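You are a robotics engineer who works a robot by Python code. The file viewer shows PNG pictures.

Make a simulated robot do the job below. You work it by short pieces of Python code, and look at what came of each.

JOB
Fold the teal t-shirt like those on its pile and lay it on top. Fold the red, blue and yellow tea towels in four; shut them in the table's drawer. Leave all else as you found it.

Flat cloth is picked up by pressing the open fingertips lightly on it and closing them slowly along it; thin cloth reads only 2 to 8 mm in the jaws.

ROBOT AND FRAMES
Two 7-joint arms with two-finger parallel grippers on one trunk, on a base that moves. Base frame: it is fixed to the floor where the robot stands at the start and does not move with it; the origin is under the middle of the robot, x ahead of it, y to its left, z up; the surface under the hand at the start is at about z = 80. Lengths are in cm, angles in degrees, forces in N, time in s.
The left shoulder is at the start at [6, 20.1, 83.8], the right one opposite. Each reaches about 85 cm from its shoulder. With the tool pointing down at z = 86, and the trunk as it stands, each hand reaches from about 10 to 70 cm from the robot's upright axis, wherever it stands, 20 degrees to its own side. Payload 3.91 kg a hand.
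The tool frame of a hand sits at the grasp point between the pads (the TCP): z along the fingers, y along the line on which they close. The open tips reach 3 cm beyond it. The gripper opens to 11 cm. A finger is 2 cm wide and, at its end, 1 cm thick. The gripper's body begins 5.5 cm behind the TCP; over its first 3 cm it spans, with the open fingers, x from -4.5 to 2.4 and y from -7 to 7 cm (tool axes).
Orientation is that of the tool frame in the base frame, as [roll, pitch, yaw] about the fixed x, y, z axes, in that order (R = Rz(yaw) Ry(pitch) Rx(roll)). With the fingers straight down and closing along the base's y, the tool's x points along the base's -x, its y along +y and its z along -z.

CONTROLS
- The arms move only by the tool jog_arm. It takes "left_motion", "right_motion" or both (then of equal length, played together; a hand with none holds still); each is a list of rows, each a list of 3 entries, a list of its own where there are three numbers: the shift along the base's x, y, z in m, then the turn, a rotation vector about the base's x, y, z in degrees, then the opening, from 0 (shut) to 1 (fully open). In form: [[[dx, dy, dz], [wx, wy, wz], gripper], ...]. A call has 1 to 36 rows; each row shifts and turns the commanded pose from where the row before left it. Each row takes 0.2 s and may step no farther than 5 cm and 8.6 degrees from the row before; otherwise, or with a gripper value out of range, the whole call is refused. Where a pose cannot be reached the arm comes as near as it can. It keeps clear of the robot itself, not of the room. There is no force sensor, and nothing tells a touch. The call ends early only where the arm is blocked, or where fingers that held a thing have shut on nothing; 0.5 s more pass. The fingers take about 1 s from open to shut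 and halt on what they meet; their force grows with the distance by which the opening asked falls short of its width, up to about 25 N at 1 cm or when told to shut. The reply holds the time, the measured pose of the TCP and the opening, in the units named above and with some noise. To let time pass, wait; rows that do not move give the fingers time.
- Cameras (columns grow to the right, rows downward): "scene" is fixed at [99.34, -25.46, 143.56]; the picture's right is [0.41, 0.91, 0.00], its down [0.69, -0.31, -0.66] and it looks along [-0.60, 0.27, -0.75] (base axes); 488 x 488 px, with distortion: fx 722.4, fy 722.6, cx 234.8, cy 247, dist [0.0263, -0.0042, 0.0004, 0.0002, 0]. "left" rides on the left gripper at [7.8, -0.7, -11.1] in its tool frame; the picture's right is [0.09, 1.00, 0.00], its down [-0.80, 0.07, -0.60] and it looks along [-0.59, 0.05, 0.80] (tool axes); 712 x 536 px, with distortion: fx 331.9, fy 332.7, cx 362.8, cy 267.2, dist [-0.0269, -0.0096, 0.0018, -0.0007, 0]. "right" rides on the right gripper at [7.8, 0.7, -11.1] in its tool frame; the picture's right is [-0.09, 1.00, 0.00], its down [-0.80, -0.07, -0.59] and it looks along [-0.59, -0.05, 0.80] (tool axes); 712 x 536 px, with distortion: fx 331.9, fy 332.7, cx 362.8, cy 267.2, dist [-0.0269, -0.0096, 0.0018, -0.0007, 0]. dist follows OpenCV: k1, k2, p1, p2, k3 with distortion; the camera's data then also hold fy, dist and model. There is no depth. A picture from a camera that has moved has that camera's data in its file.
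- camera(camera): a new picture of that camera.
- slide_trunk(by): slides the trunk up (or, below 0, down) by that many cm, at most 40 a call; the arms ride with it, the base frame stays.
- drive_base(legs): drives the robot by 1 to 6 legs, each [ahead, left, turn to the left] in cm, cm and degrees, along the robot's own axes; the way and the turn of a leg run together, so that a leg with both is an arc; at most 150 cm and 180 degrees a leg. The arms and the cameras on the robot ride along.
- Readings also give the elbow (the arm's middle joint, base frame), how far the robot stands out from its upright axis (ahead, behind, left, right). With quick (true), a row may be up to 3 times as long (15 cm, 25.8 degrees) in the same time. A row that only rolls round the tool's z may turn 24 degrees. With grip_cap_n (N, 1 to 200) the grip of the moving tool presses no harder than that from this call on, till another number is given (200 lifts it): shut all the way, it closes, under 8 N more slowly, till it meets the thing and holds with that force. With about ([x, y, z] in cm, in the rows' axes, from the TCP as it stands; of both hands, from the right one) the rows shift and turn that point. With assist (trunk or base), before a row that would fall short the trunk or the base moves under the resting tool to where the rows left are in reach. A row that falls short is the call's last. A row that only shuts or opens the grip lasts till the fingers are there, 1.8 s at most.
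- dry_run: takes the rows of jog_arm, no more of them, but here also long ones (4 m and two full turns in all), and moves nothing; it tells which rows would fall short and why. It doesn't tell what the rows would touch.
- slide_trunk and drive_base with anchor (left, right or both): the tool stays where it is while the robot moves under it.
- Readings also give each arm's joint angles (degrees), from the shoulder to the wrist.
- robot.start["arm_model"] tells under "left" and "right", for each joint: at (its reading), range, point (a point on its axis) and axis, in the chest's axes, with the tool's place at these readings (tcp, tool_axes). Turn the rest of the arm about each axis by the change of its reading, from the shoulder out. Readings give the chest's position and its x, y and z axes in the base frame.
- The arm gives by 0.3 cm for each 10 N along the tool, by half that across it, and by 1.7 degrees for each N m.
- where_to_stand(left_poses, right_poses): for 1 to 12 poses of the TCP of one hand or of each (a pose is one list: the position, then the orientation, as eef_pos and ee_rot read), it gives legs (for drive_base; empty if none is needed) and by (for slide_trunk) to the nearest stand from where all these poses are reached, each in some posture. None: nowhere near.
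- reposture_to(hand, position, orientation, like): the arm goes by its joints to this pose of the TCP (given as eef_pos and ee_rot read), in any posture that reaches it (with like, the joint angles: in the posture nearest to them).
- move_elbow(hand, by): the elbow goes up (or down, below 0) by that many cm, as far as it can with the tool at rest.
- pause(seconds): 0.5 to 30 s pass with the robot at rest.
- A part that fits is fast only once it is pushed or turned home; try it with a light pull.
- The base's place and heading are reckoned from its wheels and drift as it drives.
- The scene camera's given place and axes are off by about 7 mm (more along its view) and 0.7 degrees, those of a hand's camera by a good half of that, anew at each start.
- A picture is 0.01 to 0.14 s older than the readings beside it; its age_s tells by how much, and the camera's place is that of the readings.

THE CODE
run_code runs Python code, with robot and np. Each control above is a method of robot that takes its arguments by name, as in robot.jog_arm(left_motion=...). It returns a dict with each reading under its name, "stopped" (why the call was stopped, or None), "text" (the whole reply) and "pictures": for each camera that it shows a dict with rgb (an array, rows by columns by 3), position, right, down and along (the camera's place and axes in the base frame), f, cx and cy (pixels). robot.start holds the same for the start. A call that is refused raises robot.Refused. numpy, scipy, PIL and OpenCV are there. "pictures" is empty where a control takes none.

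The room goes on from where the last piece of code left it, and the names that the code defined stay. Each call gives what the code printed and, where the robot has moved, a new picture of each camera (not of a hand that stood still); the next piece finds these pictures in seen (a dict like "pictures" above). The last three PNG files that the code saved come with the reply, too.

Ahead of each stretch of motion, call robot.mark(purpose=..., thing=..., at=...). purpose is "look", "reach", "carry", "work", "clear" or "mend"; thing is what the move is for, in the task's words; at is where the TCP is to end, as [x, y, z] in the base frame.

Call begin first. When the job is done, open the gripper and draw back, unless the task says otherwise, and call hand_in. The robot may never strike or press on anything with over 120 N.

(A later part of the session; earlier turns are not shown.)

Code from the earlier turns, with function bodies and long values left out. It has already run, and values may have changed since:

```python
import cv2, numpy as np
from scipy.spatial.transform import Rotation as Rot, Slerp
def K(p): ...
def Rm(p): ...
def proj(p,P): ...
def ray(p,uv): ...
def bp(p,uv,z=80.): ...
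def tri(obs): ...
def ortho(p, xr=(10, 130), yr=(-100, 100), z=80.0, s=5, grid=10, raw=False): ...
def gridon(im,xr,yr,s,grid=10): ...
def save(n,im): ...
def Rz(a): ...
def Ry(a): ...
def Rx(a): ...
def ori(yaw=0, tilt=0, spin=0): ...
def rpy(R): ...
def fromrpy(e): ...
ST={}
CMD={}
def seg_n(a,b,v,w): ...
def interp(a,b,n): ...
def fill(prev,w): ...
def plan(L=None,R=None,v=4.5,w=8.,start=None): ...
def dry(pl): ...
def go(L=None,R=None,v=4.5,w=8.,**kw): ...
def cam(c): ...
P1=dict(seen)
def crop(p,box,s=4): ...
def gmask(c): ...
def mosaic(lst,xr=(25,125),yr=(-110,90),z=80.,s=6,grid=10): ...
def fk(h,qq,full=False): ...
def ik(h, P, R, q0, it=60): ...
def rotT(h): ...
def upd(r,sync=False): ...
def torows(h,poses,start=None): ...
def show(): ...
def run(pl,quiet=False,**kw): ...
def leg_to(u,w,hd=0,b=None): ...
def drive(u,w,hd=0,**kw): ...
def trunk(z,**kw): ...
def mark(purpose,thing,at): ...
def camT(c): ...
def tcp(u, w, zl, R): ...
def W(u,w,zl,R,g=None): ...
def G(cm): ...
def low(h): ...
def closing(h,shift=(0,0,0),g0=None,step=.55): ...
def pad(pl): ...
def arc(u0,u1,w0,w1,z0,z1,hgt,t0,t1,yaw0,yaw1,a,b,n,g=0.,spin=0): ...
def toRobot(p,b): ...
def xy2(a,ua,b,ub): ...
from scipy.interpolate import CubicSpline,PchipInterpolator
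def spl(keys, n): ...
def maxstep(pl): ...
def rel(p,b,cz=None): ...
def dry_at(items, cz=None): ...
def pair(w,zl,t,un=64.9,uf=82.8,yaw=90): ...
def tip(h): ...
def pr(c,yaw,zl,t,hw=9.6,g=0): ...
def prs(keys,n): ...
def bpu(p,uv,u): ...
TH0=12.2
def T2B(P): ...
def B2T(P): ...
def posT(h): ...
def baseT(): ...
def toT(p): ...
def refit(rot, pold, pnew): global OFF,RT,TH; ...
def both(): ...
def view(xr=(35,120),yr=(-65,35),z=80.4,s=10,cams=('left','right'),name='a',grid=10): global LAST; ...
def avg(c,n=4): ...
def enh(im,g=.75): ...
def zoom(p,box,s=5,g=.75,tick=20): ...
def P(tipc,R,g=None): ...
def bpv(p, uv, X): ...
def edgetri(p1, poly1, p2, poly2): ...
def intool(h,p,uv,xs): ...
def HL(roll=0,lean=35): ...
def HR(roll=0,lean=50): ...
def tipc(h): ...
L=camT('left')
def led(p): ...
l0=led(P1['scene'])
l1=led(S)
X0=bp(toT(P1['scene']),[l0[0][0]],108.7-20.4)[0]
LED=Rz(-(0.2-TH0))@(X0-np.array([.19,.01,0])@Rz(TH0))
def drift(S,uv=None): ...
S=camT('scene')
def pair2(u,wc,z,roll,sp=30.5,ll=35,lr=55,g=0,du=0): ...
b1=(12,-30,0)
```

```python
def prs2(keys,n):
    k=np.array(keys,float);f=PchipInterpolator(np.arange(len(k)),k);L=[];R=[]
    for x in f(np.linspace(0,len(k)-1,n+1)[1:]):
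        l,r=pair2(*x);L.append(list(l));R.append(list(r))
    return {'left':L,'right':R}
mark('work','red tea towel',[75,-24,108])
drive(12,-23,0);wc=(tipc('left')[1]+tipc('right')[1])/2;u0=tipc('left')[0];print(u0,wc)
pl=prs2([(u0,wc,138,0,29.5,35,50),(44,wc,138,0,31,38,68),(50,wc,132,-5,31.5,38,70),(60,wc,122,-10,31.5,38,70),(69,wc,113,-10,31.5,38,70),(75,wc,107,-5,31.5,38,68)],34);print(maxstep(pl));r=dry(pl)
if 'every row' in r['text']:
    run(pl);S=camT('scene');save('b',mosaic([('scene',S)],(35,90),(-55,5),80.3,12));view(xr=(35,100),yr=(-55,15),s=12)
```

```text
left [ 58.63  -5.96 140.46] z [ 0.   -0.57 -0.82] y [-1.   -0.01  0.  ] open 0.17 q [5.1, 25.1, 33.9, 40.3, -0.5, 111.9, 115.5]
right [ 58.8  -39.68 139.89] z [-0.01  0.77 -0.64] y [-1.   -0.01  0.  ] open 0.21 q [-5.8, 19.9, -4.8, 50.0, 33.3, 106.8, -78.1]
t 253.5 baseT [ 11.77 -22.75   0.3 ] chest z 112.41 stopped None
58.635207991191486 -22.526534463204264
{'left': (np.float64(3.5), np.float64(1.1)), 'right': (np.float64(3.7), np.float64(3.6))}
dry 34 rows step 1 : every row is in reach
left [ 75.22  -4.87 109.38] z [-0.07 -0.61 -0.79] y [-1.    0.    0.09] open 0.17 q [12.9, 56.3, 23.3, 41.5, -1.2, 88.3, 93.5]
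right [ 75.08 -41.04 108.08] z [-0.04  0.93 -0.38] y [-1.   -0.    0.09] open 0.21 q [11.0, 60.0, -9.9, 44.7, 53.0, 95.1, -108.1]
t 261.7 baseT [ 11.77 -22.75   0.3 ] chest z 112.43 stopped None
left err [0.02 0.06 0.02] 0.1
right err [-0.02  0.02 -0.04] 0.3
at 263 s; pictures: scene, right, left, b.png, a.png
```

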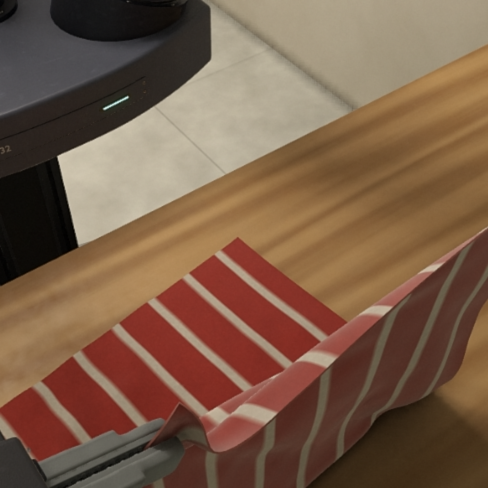

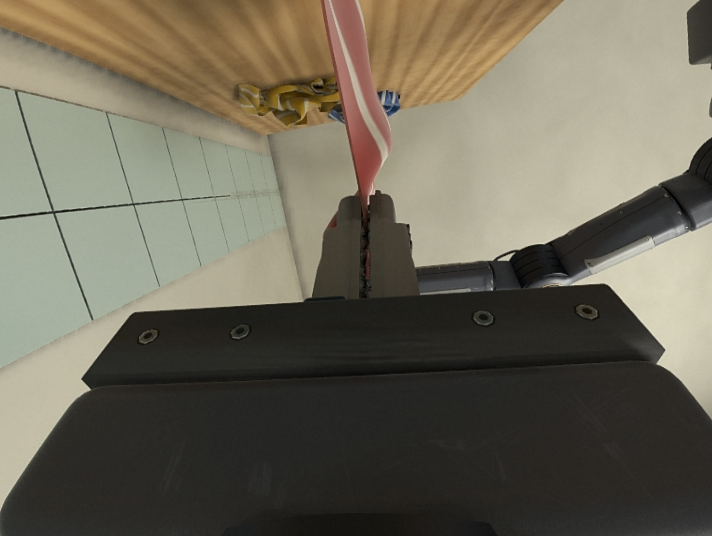

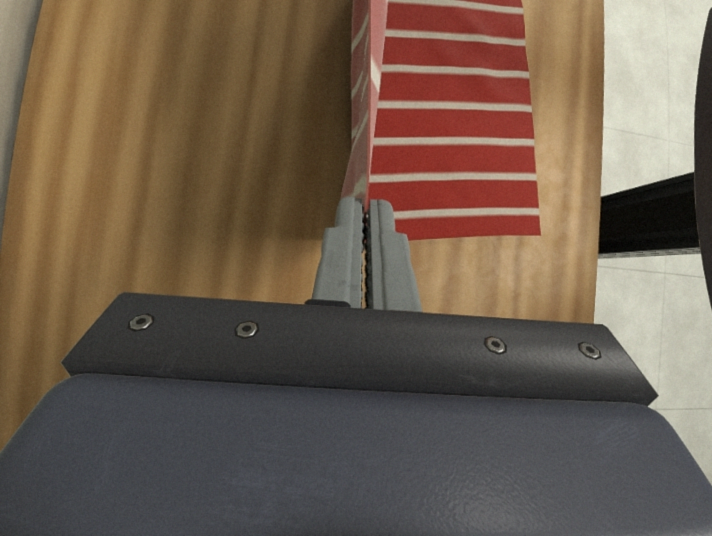

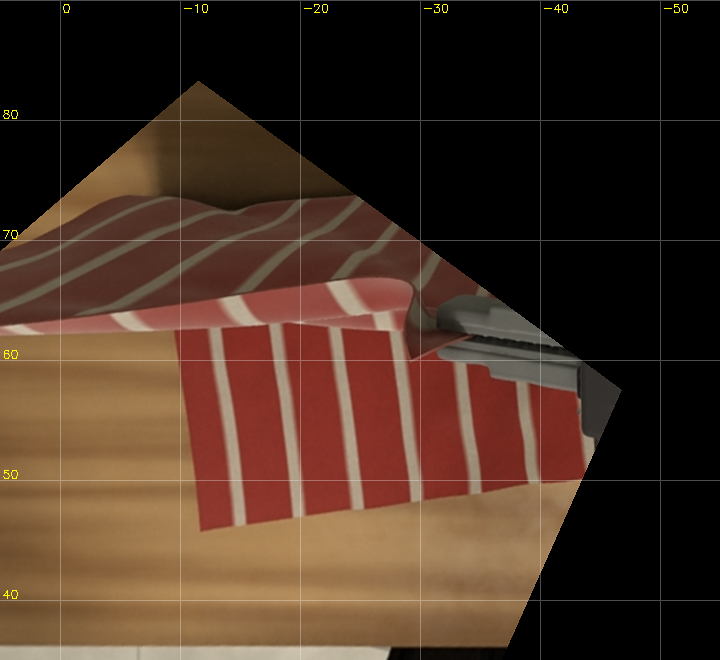

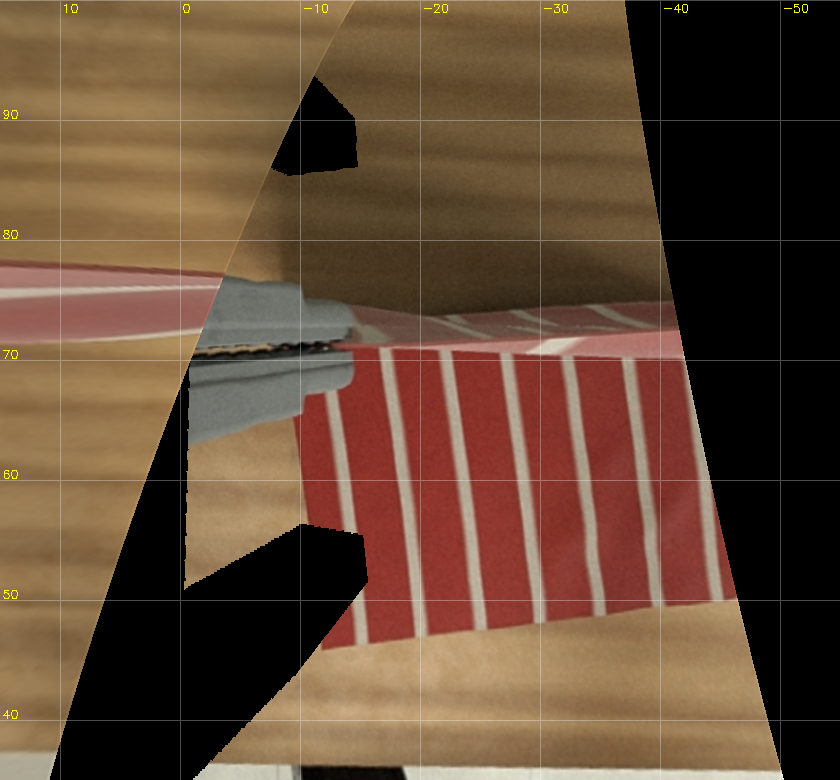

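```python
def hpath(h,keys,n,O,yaw):
    # keys: s (along), lateral, z, roll, lean, g  in the towel's frame; the first key is replaced by the present pose
    Rr=Rz(yaw);k=np.array(keys,float);f=PchipInterpolator(np.arange(len(k)),k);out=[]
    H=HL if h=='left' else HR
    def pose(x): return list(P(Rr@x[:3]+[O[0],O[1],0],Rr@H(x[3],x[4]),x[5]))
    p0=pose(k[0]);dp=CMD[h][0]-p0[0];dr=Rot.from_matrix(CMD[h][1]@p0[1].T).as_rotvec()
    for t in np.linspace(0,len(k)-1,n+1)[1:]:
        p=pose(f(t));w_=max(0,1-t/1.5);out.append([p[0]+dp*w_,Rot.from_rotvec(dr*w_).as_matrix()@p[1],p[2]])
    return out
O=(48.15,-29.85);YW=7
KL=[(29.5,19.5,107,-5,38,0),(30.5,17.2,103.8,0,38,0),(22,16.6,102.5,15,38,0),(12,16.6,96,30,38,0),(5,16.6,88,42,36,0),(3.0,16.7,83.6,46,35,0)]
KR=[(25.6,-11.6,107,-5,68,0),(30,-15,101.6,0,66,0),(22.5,-16.2,100,15,63,0),(13.5,-16.4,94.5,30,58,0),(7.5,-16.5,87.8,40,52,0),(5.6,-16.5,84.2,43,48,0)]
pl={'left':hpath('left',KL,26,O,YW),'right':hpath('right',KR,26,O,YW)};print(maxstep(pl))
def lowest(p):
    pts=np.array([[x,y,z] for x in(-4.5,2.4) for y in(-7,7) for z in(-5.5,-8.5)])
    pts=np.vstack([[[x,y,z] for x in(-2.4,2.4) for y in(-7,7) for z in(-5.5,-8.5)],[[-4.5,y,z] for y in(-2,2) for z in(-5.5,-10)],[[x,y,z] for x in(6,9.8) for y in(-2.3,2.3) for z in(-10.5,-13.5)],[[x,y,3] for x in(-1,1) for y in(-1-p[2]*5.5,1+p[2]*5.5)]])
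    return round(float((p[0]+pts@p[1].T)[:,2].min()),1)
print(lowest(pl['left'][-1]),lowest(pl['right'][-1]));r=dry(pl)
if 'every row' in r['text']:
    run(pl);S=camT('scene');save('b',mosaic([('scene',S)],(35,90),(-55,5),80.5,12))
```

```text
{'left': (np.float64(2.6), np.float64(3.3)), 'right': (np.float64(2.4), np.float64(3.4))}
82.4 82.3
dry 26 rows step 1 : left hand would fall short: row 26 (row 26: the arm would meet the robot's body; short by 0.5 cm and 0.0 degrees; the last pose is in reach with the trunk moved by -5.0 cm; with assist the robot looks for a place from which the rows are in reach)
right hand would fall short: row 4, 5 (row 4: joint 4 at its end (1 is at the shoulder); short by 1.2 cm and 2.0 degrees; another posture of the arm reaches the last pose; with assist the robot looks for a place from which the rows are in reach)
at 263 s; pictures: scene
```

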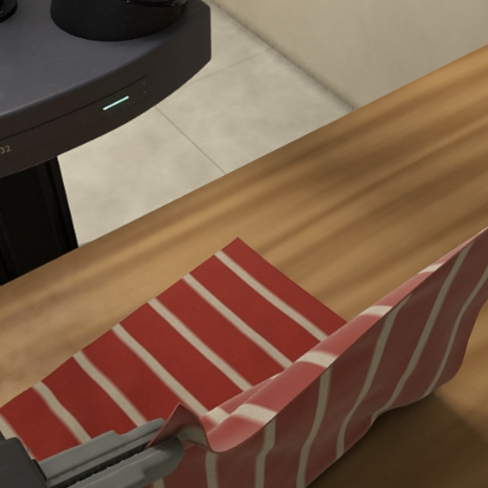

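```python
drive(11.5,-30,3,anchor='both')
KR[1]=(29,-15,101.6,6,66,0)
pl={'left':hpath('left',KL,26,O,YW),'right':hpath('right',KR,26,O,YW)};print(maxstep(pl));r=dry(pl)
if 'every row' in r['text']:
    run(pl);S=camT('scene');save('b',mosaic([('scene',S)],(35,90),(-55,5),80.5,12));print(drift(S,None) if led(S) else None)
```

```text
left [ 75.22  -4.99 109.36] z [-0.07 -0.62 -0.78] y [-1.   -0.01  0.09] open 0.17 q [13.1, 63.1, 22.3, 24.7, -2.1, 100.3, 88.5]
right [ 75.04 -41.06 108.08] z [-0.03  0.93 -0.37] y [-1.    0.    0.09] open 0.21 q [7.2, 56.5, -8.8, 54.5, 54.3, 86.0, -109.3]
t 265.0 baseT [ 11.63 -30.01   2.8 ] chest z 112.43 stopped None
{'left': (np.float64(2.6), np.float64(3.3)), 'right': (np.float64(2.3), np.float64(3.3))}
dry 26 rows step 1 : every row is in reach
left [ 47.   -11.68  85.39] z [ 0.65 -0.5  -0.57] y [-0.69 -0.09 -0.72] open 0.17 q [74.0, 69.2, 37.8, 136.2, -21.9, -25.8, 31.6]
right [ 54.45 -47.71  85.75] z [ 0.35  0.8  -0.49] y [-0.73 -0.09 -0.68] open 0.21 q [72.0, 66.9, 44.5, 112.9, 7.1, 19.2, -173.1]
t 271.4 baseT [ 11.64 -30.01   2.8 ] chest z 112.45 stopped None
left err [-0.13 -0.26  0.08] 0.5
right err [-0.19  0.21  0.08] 0.6
[0.1  1.41]
at 271 s; pictures: scene, right, left, b.png
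```

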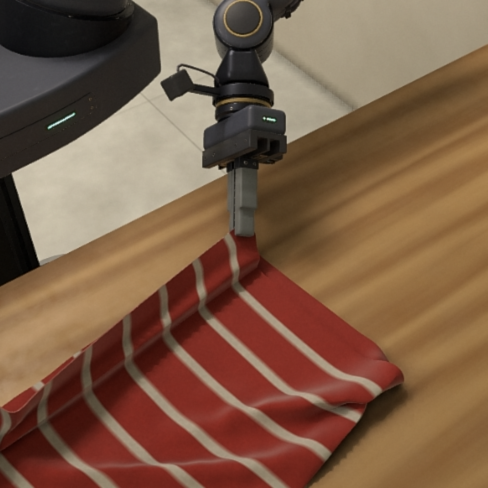

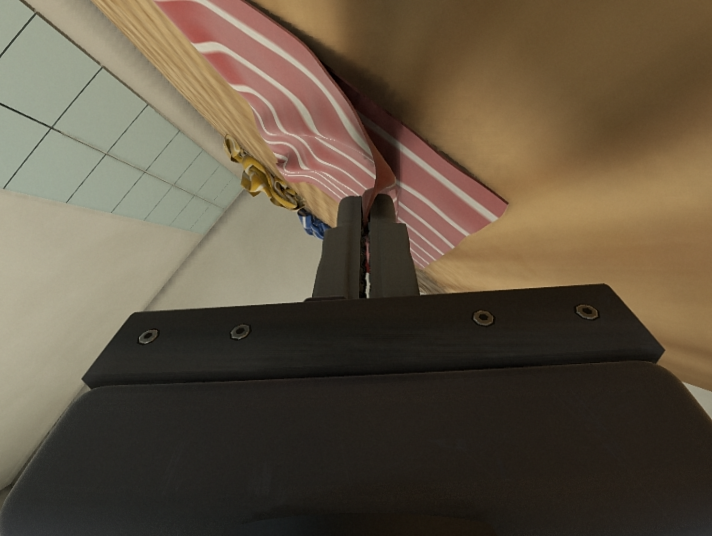

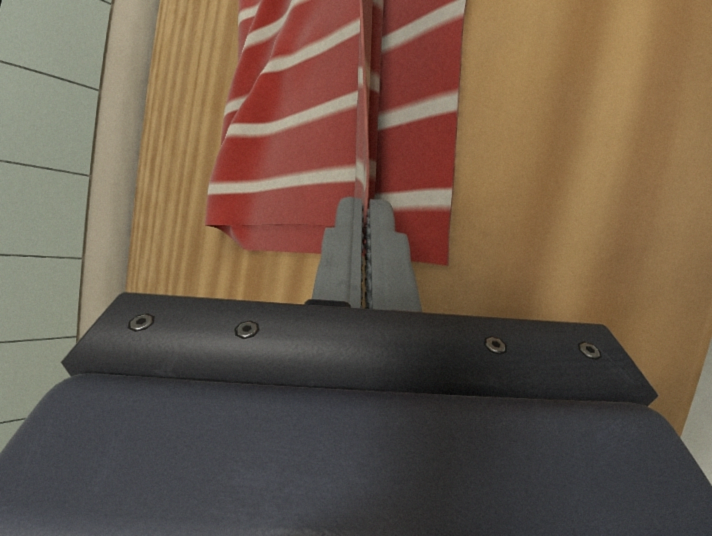

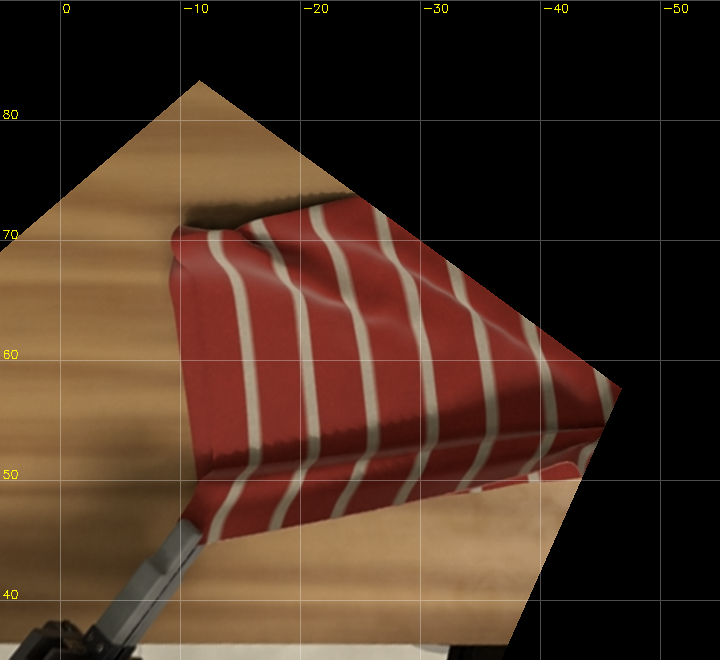

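```python
L=camT('left');R_=camT('right')
cL=bp(L,[(447,264)],80.2)[0];cR=bp(R_,[(508,203)],80.2)[0];print(cL,cR,np.linalg.norm(cL-cR),tipc('left'),tipc('right'))
print(bp(L,[(240,249),(464,0)],80.2),bp(R_,[(330,70),(427,266)],80.2))
save('a',zoom(R_,(280,60,530,280),4))
```

```text
[ 46.11 -11.98  80.2 ] [ 51.27 -47.95  80.2 ] 36.33822367700436 [ 49.09242042 -12.90887124  83.6       ] [ 55.71910262 -45.54454318  84.2       ]
[[ 68.14  -9.45  80.2 ]
 [ 47.85 -25.64  80.2 ]] [[ 60.83 -46.94  80.2 ]
 [ 47.65 -21.29  80.2 ]]
at 271 s; pictures: a.png
```

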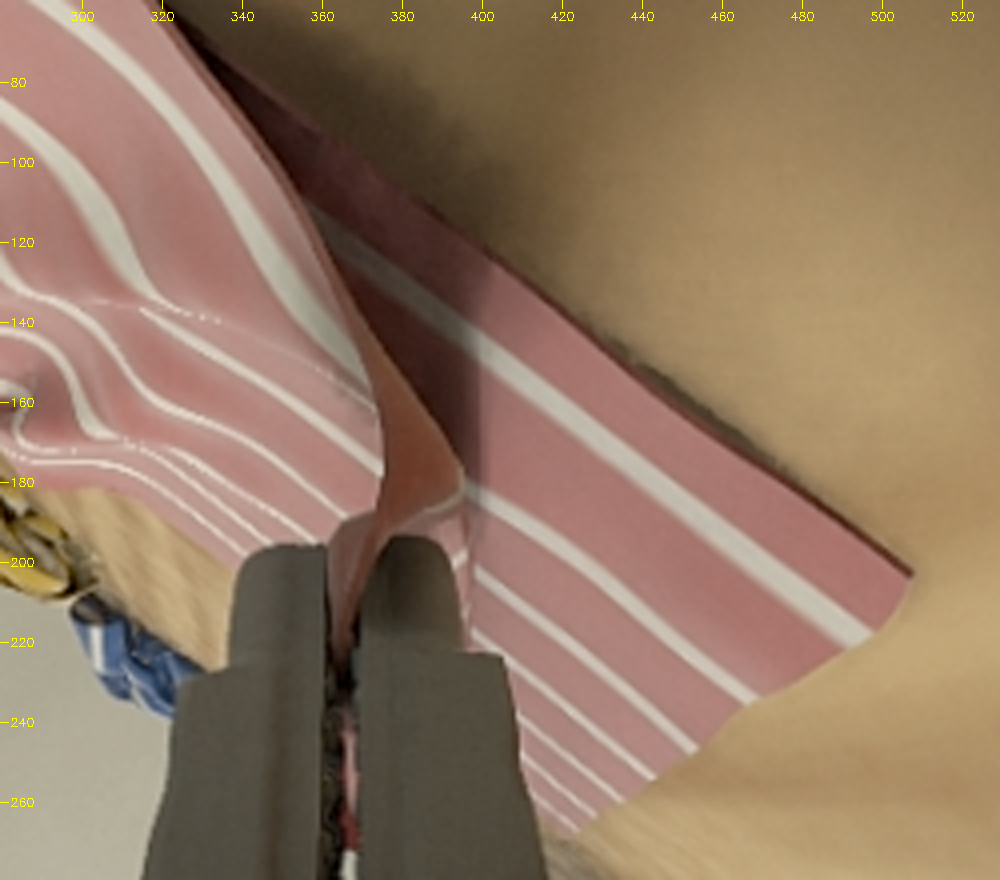

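```python
def rel_(h,d,g=None,back=0,R=None):
    p,R0,g0=CMD[h];return (p+np.array(d,float)-back*R0[:,2],R0 if R is None else R,g)
RL0=CMD['left'][1];RR0=CMD['right'][1]
Lw=[rel_('left',(-.6,1.3,-.9)),rel_('left',(-.7,1.3,-.8),G(2.4)),rel_('left',(-1.2,1.5,-.8),G(2.4),3.5),rel_('left',(1,3,7),G(4),4.5,Rz(YW)@HL(20,30)),W(49,-11,99,ori(97,-22),G(4))]
Rw=[rel_('right',(-.8,1.1,-1.2)),rel_('right',(-.9,1.1,-1.1),G(2.4)),rel_('right',(-1.6,1.1,-1.1),G(2.4),3.5),rel_('right',(1,1,7),G(4),4.5,Rz(YW)@HR(20,35)),W(71,-14,99,ori(97,-22),G(4))]
pl=plan(Lw,Rw,v=[.7,.05,1.2,3,3.5]);print(min(lowest(p) for p in pl['left']),min(lowest(p) for p in pl['right']));r=dry(pl)
if 'every row' in r['text']:
    mark('clear','red tea towel',[49,-10,102]);run(pl);S=camT('scene');save('b',mosaic([('scene',S)],(35,90),(-55,5),80.5,12));view(xr=(35,90),yr=(-55,5),s=12,z=80.6)
```

```text
80.8 81.1
dry 26 rows step 1 : right hand would fall short: row 26 (row 26: joint 4 at its end (1 is at the shoulder); short by 2.8 cm and 4.0 degrees; no clear posture reaches the last pose from here; it does with the base 7.1 cm ahead and 7.1 to the left; it does with the tool turned by [8.0, -27.0, 11.0] degrees about the base axes; with assist the robot looks for a place from which the rows are in reach)
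at 271 s; pictures: scene
```

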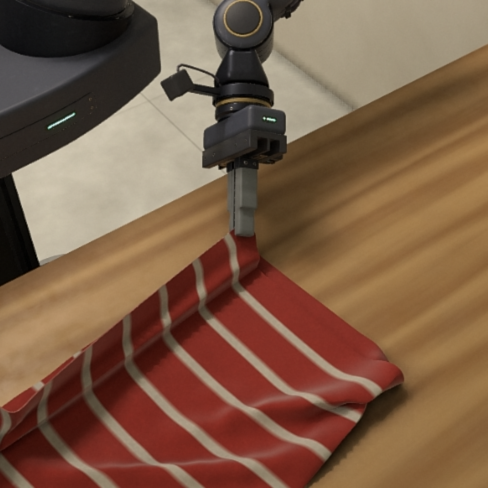

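```python
Lw[-1]=W(46,-20,102,ori(95,-15),G(4));Rw[-1]=W(66,-27,102,ori(95,-15),G(4))
pl=plan(Lw,Rw,v=[.7,.05,1.2,3,3.5]);r=dry(pl)
if 'every row' in r['text']:
    mark('clear','red tea towel',[46,-19,105]);run(pl);S=camT('scene');save('b',mosaic([('scene',S)],(35,90),(-55,5),80.5,12));view(xr=(35,90),yr=(-55,5),s=12,z=80.6)
```

```text
dry 23 rows step 1 : every row is in reach
left [ 45.8  -19.19 105.16] z [ 0.02 -0.26 -0.97] y [-1.   -0.09  0.  ] open 4.03 q [-2.7, 15.5, 18.5, 122.2, -14.1, 45.2, 122.8]
right [ 65.84 -26.16 105.17] z [ 0.02 -0.26 -0.97] y [-1.   -0.09  0.  ] open 4.03 q [-30.8, 58.6, 1.3, 59.9, -31.0, 82.6, -50.6]
t 277.9 baseT [ 11.63 -30.01   2.8 ] chest z 112.41 stopped None
left err [-0.13  0.03  0.  ] 0.1
right err [-0.09  0.06  0.01] 0.1
at 278 s; pictures: scene, right, left, b.png, a.png
```

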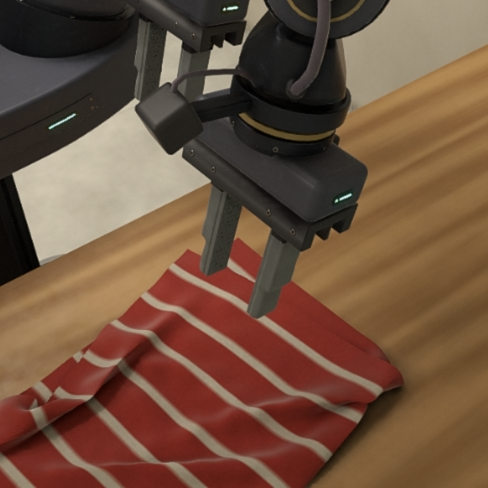

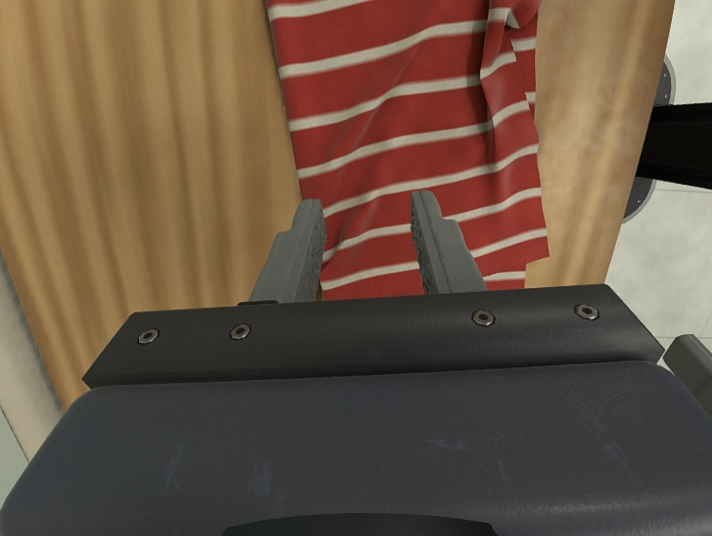

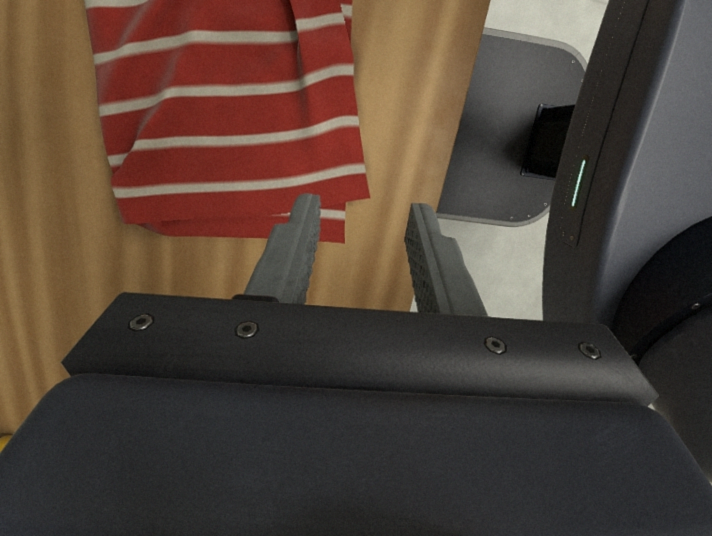

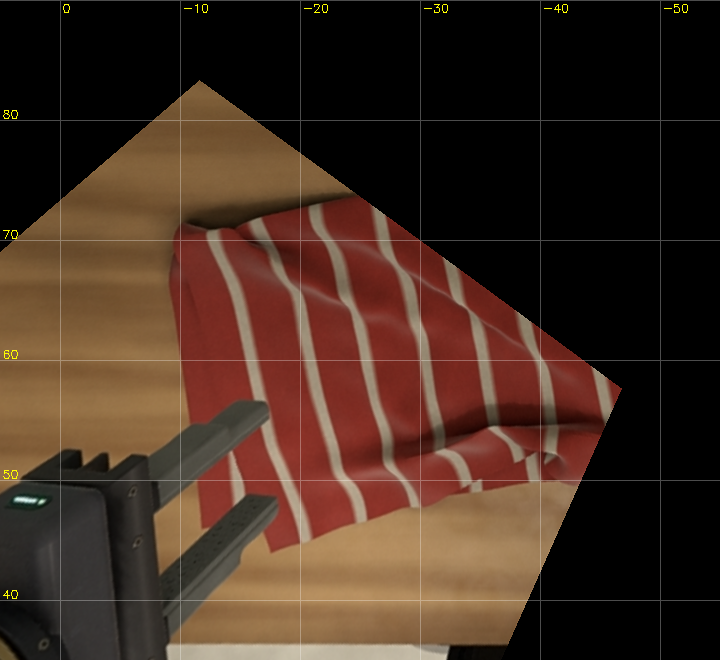

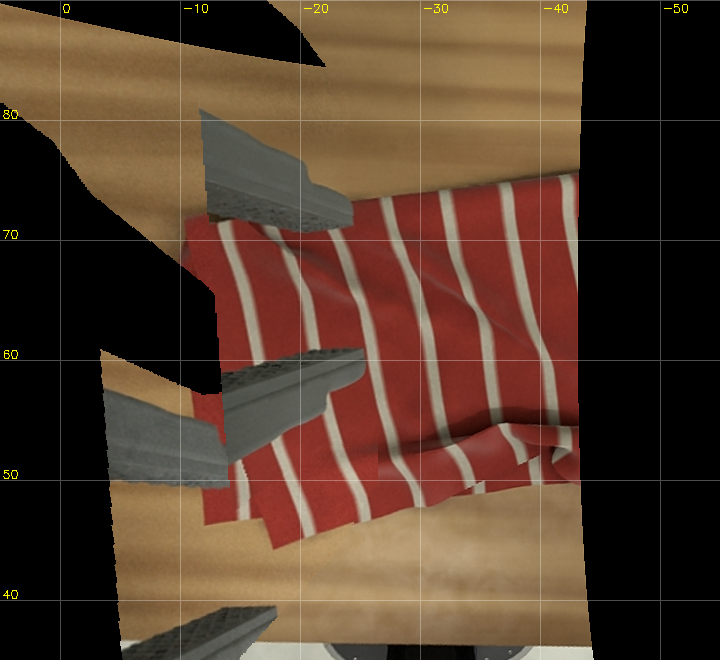

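```python
mark('mend','red tea towel',[50,-48,84])
pl=plan([W(45,-17,94,ori(7,0),G(4))],[W(50,-48,96,ori(7,0),G(5))],v=3.5);r=dry(pl)
if 'every row' in r['text']:
    run(pl);A={c:avg(c) for c in('left','right')}
    save('a',np.hstack([ortho(A['left'],(38,66),(-30,-5),80.5,22,5),ortho(A['right'],(38,66),(-58,-33),80.8,22,5)]))
    save('b',zoom(A['right'],(250,60,500,260),4))
```

```text
dry 12 rows step 1 : every row is in reach
left [ 44.89 -17.07  96.92] z [-0. -0. -1.] y [-0.12  0.99 -0.  ] open 4.03 q [2.0, 30.6, 25.7, 126.0, -47.4, 45.0, 65.4]
right [ 49.77 -48.07  99.09] z [ 0.  0. -1.] y [-0.12  0.99  0.  ] open 5.0 q [-22.5, 22.5, -20.7, 121.4, -19.1, 40.1, 14.1]
t 280.9 baseT [ 11.64 -30.01   2.8 ] chest z 112.43 stopped None
left err [-0.11 -0.07 -0.08] 0.2
right err [-0.23 -0.07  0.09] 0.2
at 281 s; pictures: scene, right, left, a.png, b.png
```

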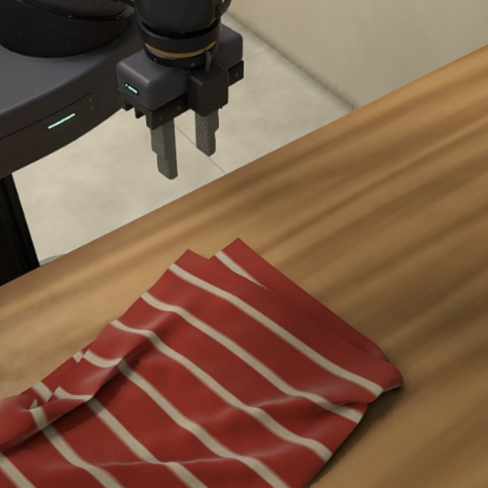

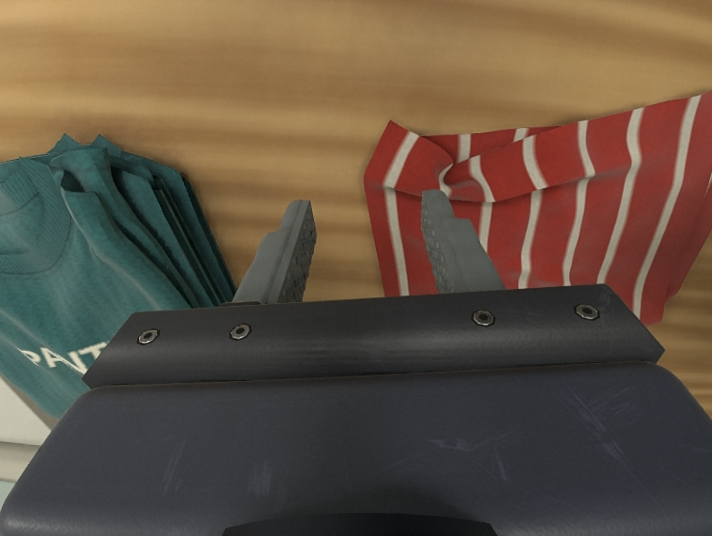

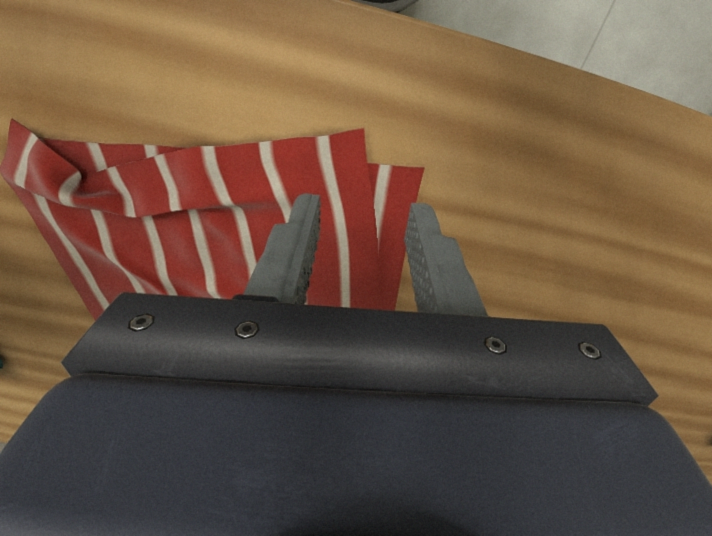

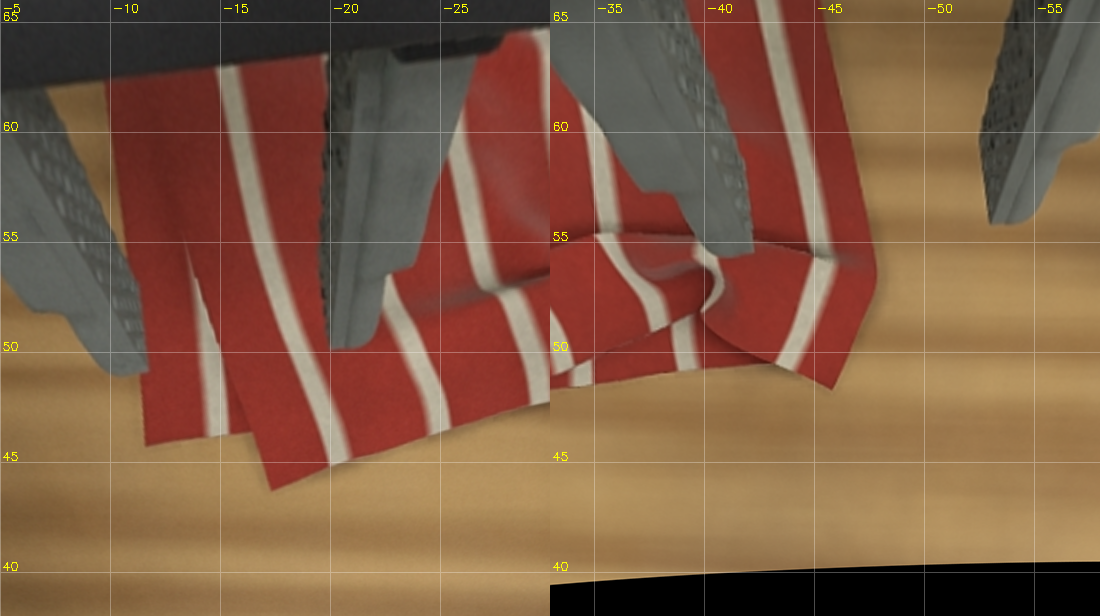

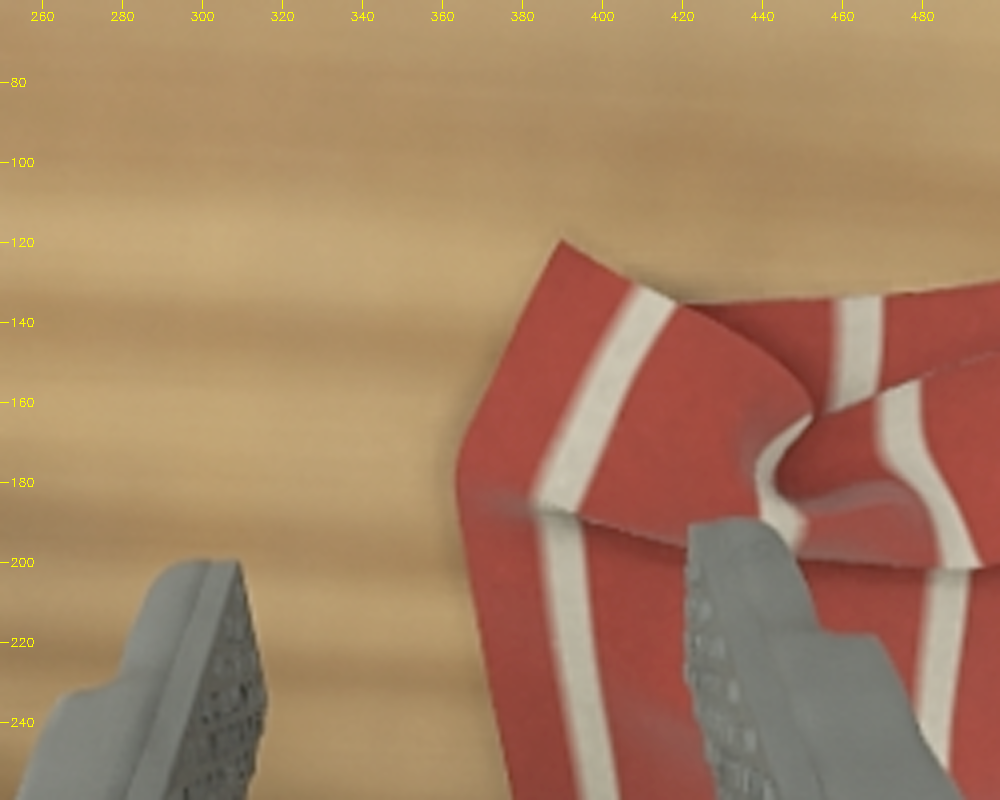

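```python
def Wc(u,w,zl,R,g=None):
    # like W, but (u,w) is the tips' lowest edge
    x=R[:,0]*(-np.sign(R[2,0]) if abs(R[2,0])>.02 else 0);return W(u-x[0],w-x[1],zl,R,g)
RL=ori(7,28);RR=ori(21,20)
pl=plan([Wc(45.9,-19.7,83,RL,G(3.4)),Wc(45.9,-19.7,80.9,RL),Wc(45.9,-19.7,79.95,RL)],[Wc(50.8,-44.8,83,RR,G(6.3)),Wc(50.8,-44.8,81.2,RR),Wc(50.8,-44.8,80.3,RR)],v=[3.5,1.5,.6]);r=dry(pl)
if 'every row' in r['text']:
    run(pl,quiet=True);print(low('left'),low('right'));A=dict(both());save('a',np.hstack([zoom(A['left'],(250,130,480,300),3),zoom(A['right'],(250,130,480,300),3)]))
    run(pad({'left':closing('left',step=.5),'right':closing('right',step=.7)}))
```

```text
dry 8 rows step 1 : every row is in reach
80.12 80.36
left [ 45.23 -19.86  83.23] z [ 0.47  0.05 -0.88] y [-0.12  0.99 -0.  ] open 0.0 q [-11.2, 64.8, 10.3, 135.8, -136.3, 55.6, 155.8]
right [ 50.51 -44.87  83.56] z [ 0.32  0.12 -0.94] y [-0.36  0.93 -0.  ] open 0.24 q [-24.2, 56.3, -31.1, 130.9, -25.0, -22.8, 12.7]
t 303.1 baseT [ 11.64 -30.01   2.8 ] chest z 112.38 stopped None
left err [-0.15 -0.1   0.16] 0.4
right err [-0.21 -0.03  0.1 ] 0.2
at 303 s; pictures: scene, right, left, a.png
```

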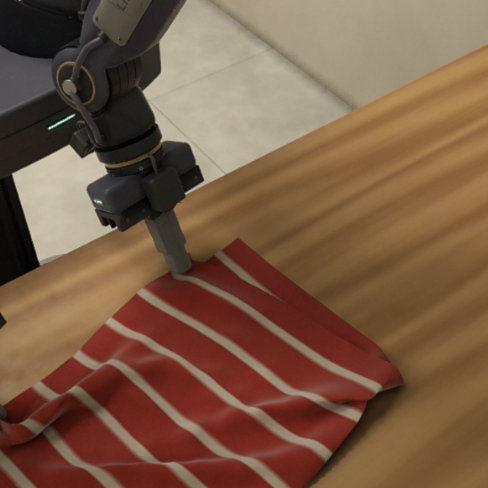

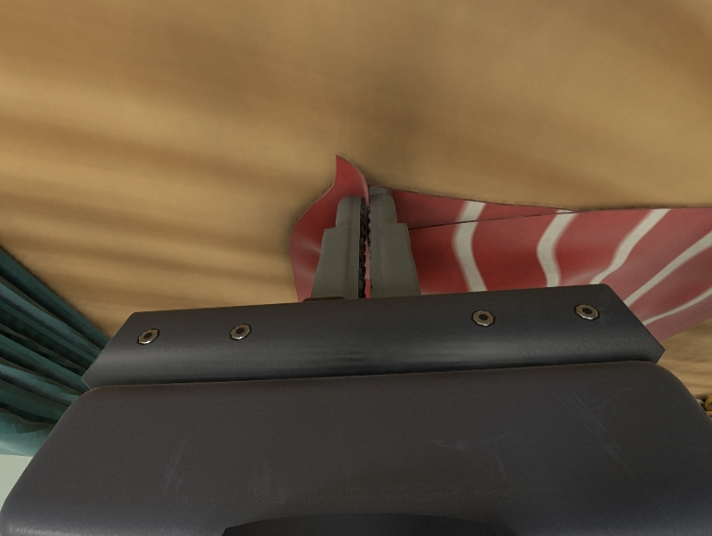

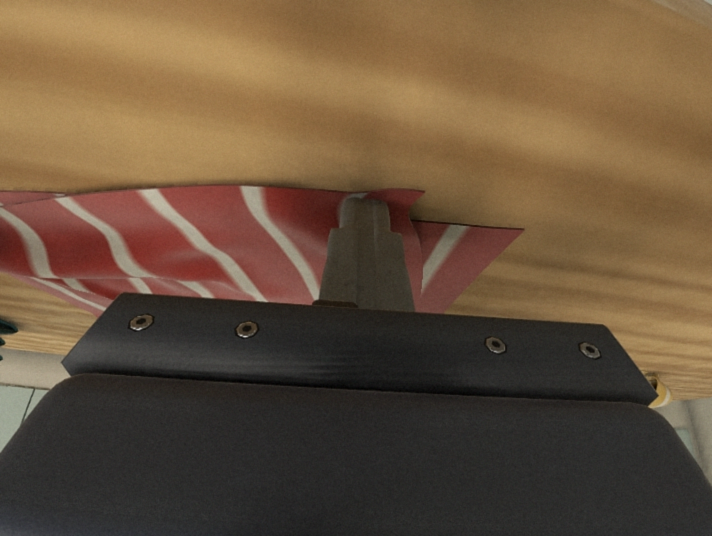

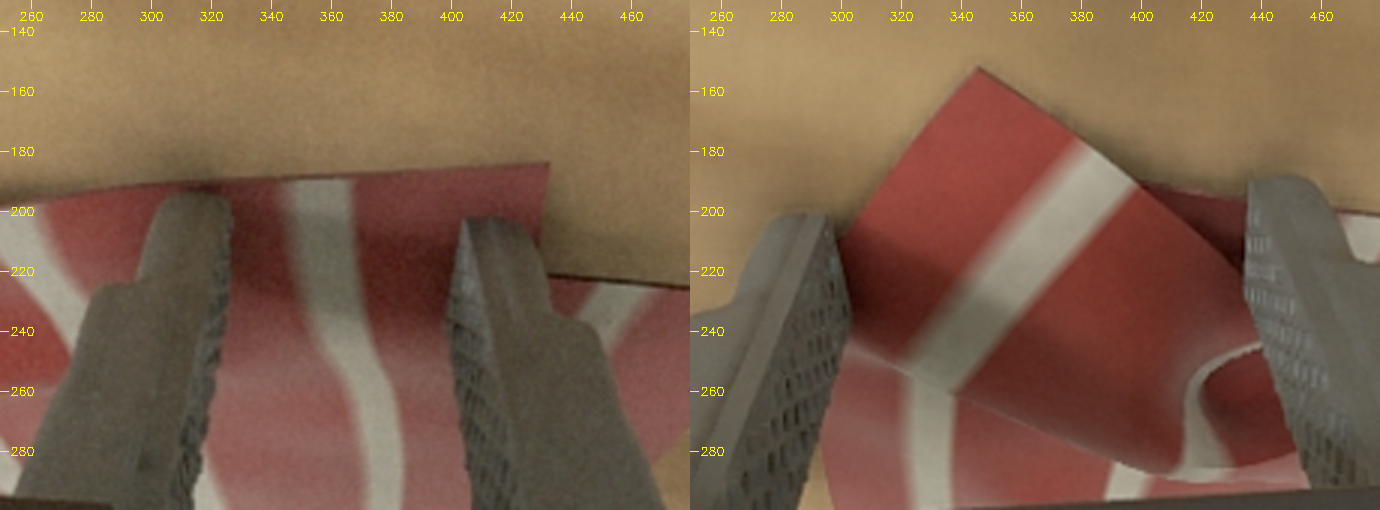

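```python
pl=plan([Wc(45.8,-19.7,79.85,RL),Wc(45.6,-17,79.85,RL),Wc(45.5,-14.6,79.85,RL)],[Wc(50.5,-44.8,81.5,ori(26,20)),Wc(49.8,-44.6,83,ori(36,20)),Wc(49.6,-44.2,82,ori(46,20))],v=[.6,.7,.7]);r=dry(pl)
if 'every row' in r['text']:
    run(pl);S=camT('scene');save('b',mosaic([('scene',S)],(35,90),(-55,5),80.5,12))
```

```text
dry 11 rows step 1 : every row is in reach
left [ 44.85 -14.99  83.22] z [ 0.47  0.05 -0.88] y [-0.12  0.99 -0.01] open 0.0 q [3.3, 62.7, 11.6, 139.8, -145.6, 59.0, 150.4]
right [ 49.33 -44.21  85.26] z [ 0.23  0.25 -0.94] y [-0.72  0.69  0.  ] open 0.28 q [-15.3, 48.6, -25.2, 131.1, -48.0, -17.3, 2.7]
t 305.7 baseT [ 11.64 -30.01   2.8 ] chest z 112.45 stopped None
left err [-0.13 -0.32  0.25] 0.5
right err [-0.21  0.05  0.1 ] 0.4
at 306 s; pictures: scene, right, left, b.png
```

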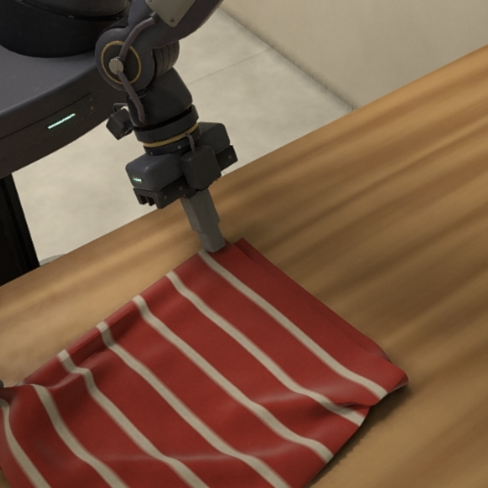

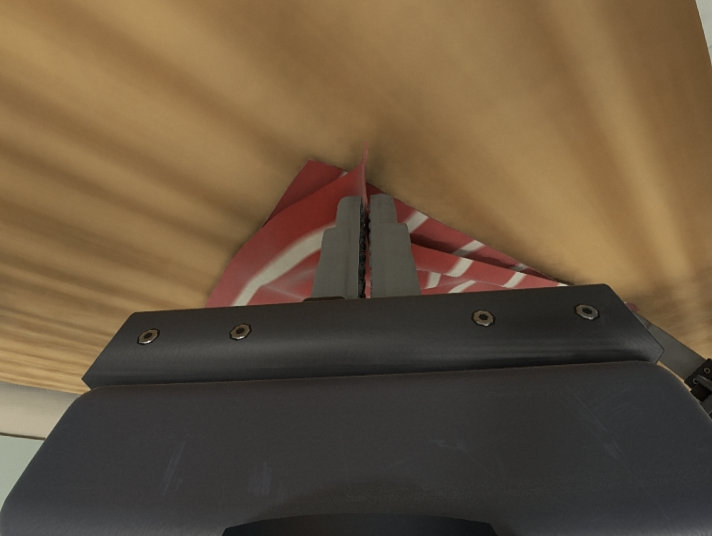

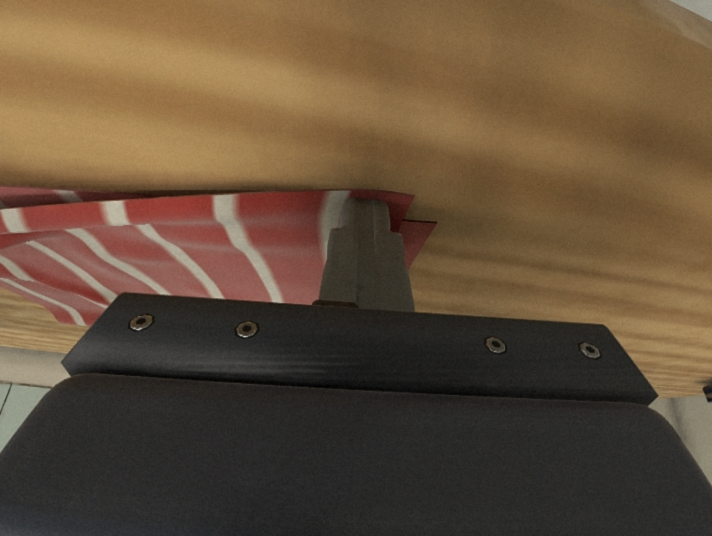

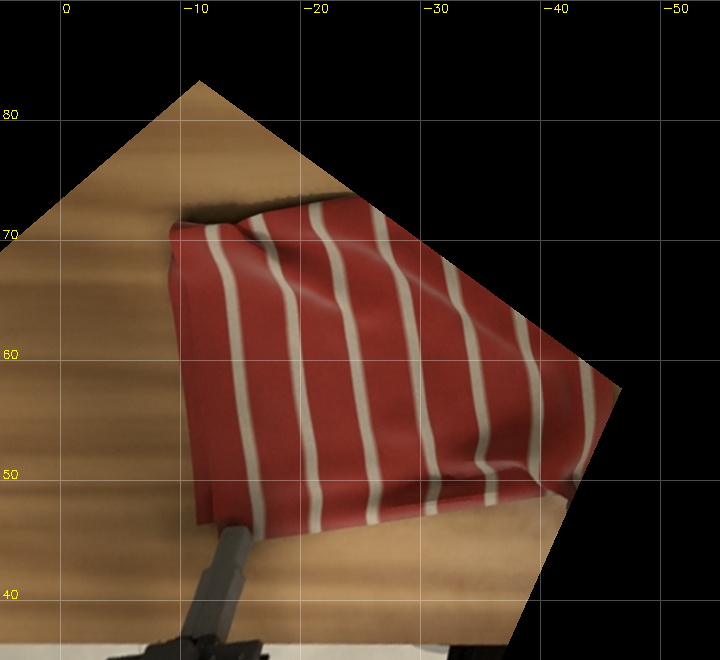

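```python
RR=ori(46,20)
pl=plan([(None,),(None,),(None,),Wc(45.5,-14.6,86,RL,G(2)),W(47,-17,100,ori(60,-5),G(6))],[Wc(48.9,-45.6,81.2,RR),Wc(48.9,-45.8,81.1,RR,G(2.2)),Wc(48.9,-46.2,81.1,RR,G(5)),Wc(48.9,-46.2,87,RR),W(60,-38,100,ori(70,-5),G(6))],v=[.6,.07,.15,2.5,4]);r=dry(pl)
if 'every row' in r['text']:
    run(pl);S=camT('scene');save('b',mosaic([('scene',S)],(35,90),(-55,5),80.5,12));view(xr=(35,90),yr=(-55,5),s=12,z=80.6)
```

```text
dry 21 rows step 1 : every row is in reach
left [ 47.02 -16.77 103.06] z [-0.04 -0.08 -1.  ] y [-0.87  0.5  -0.01] open 6.05 q [4.9, 23.0, 28.2, 118.3, -30.5, 54.0, 100.8]
right [ 59.92 -37.74 103.19] z [-0.03 -0.08 -1.  ] y [-0.94  0.34  0.  ] open 5.92 q [-2.4, 40.7, 24.8, 91.5, -40.5, 69.6, -22.4]
t 310.9 baseT [ 11.63 -30.01   2.8 ] chest z 112.44 stopped None
left err [-0.11  0.01 -0.02] 0.3
right err [-0.17  0.02  0.11] 0.1
at 311 s; pictures: scene, right, left, b.png, a.png
```

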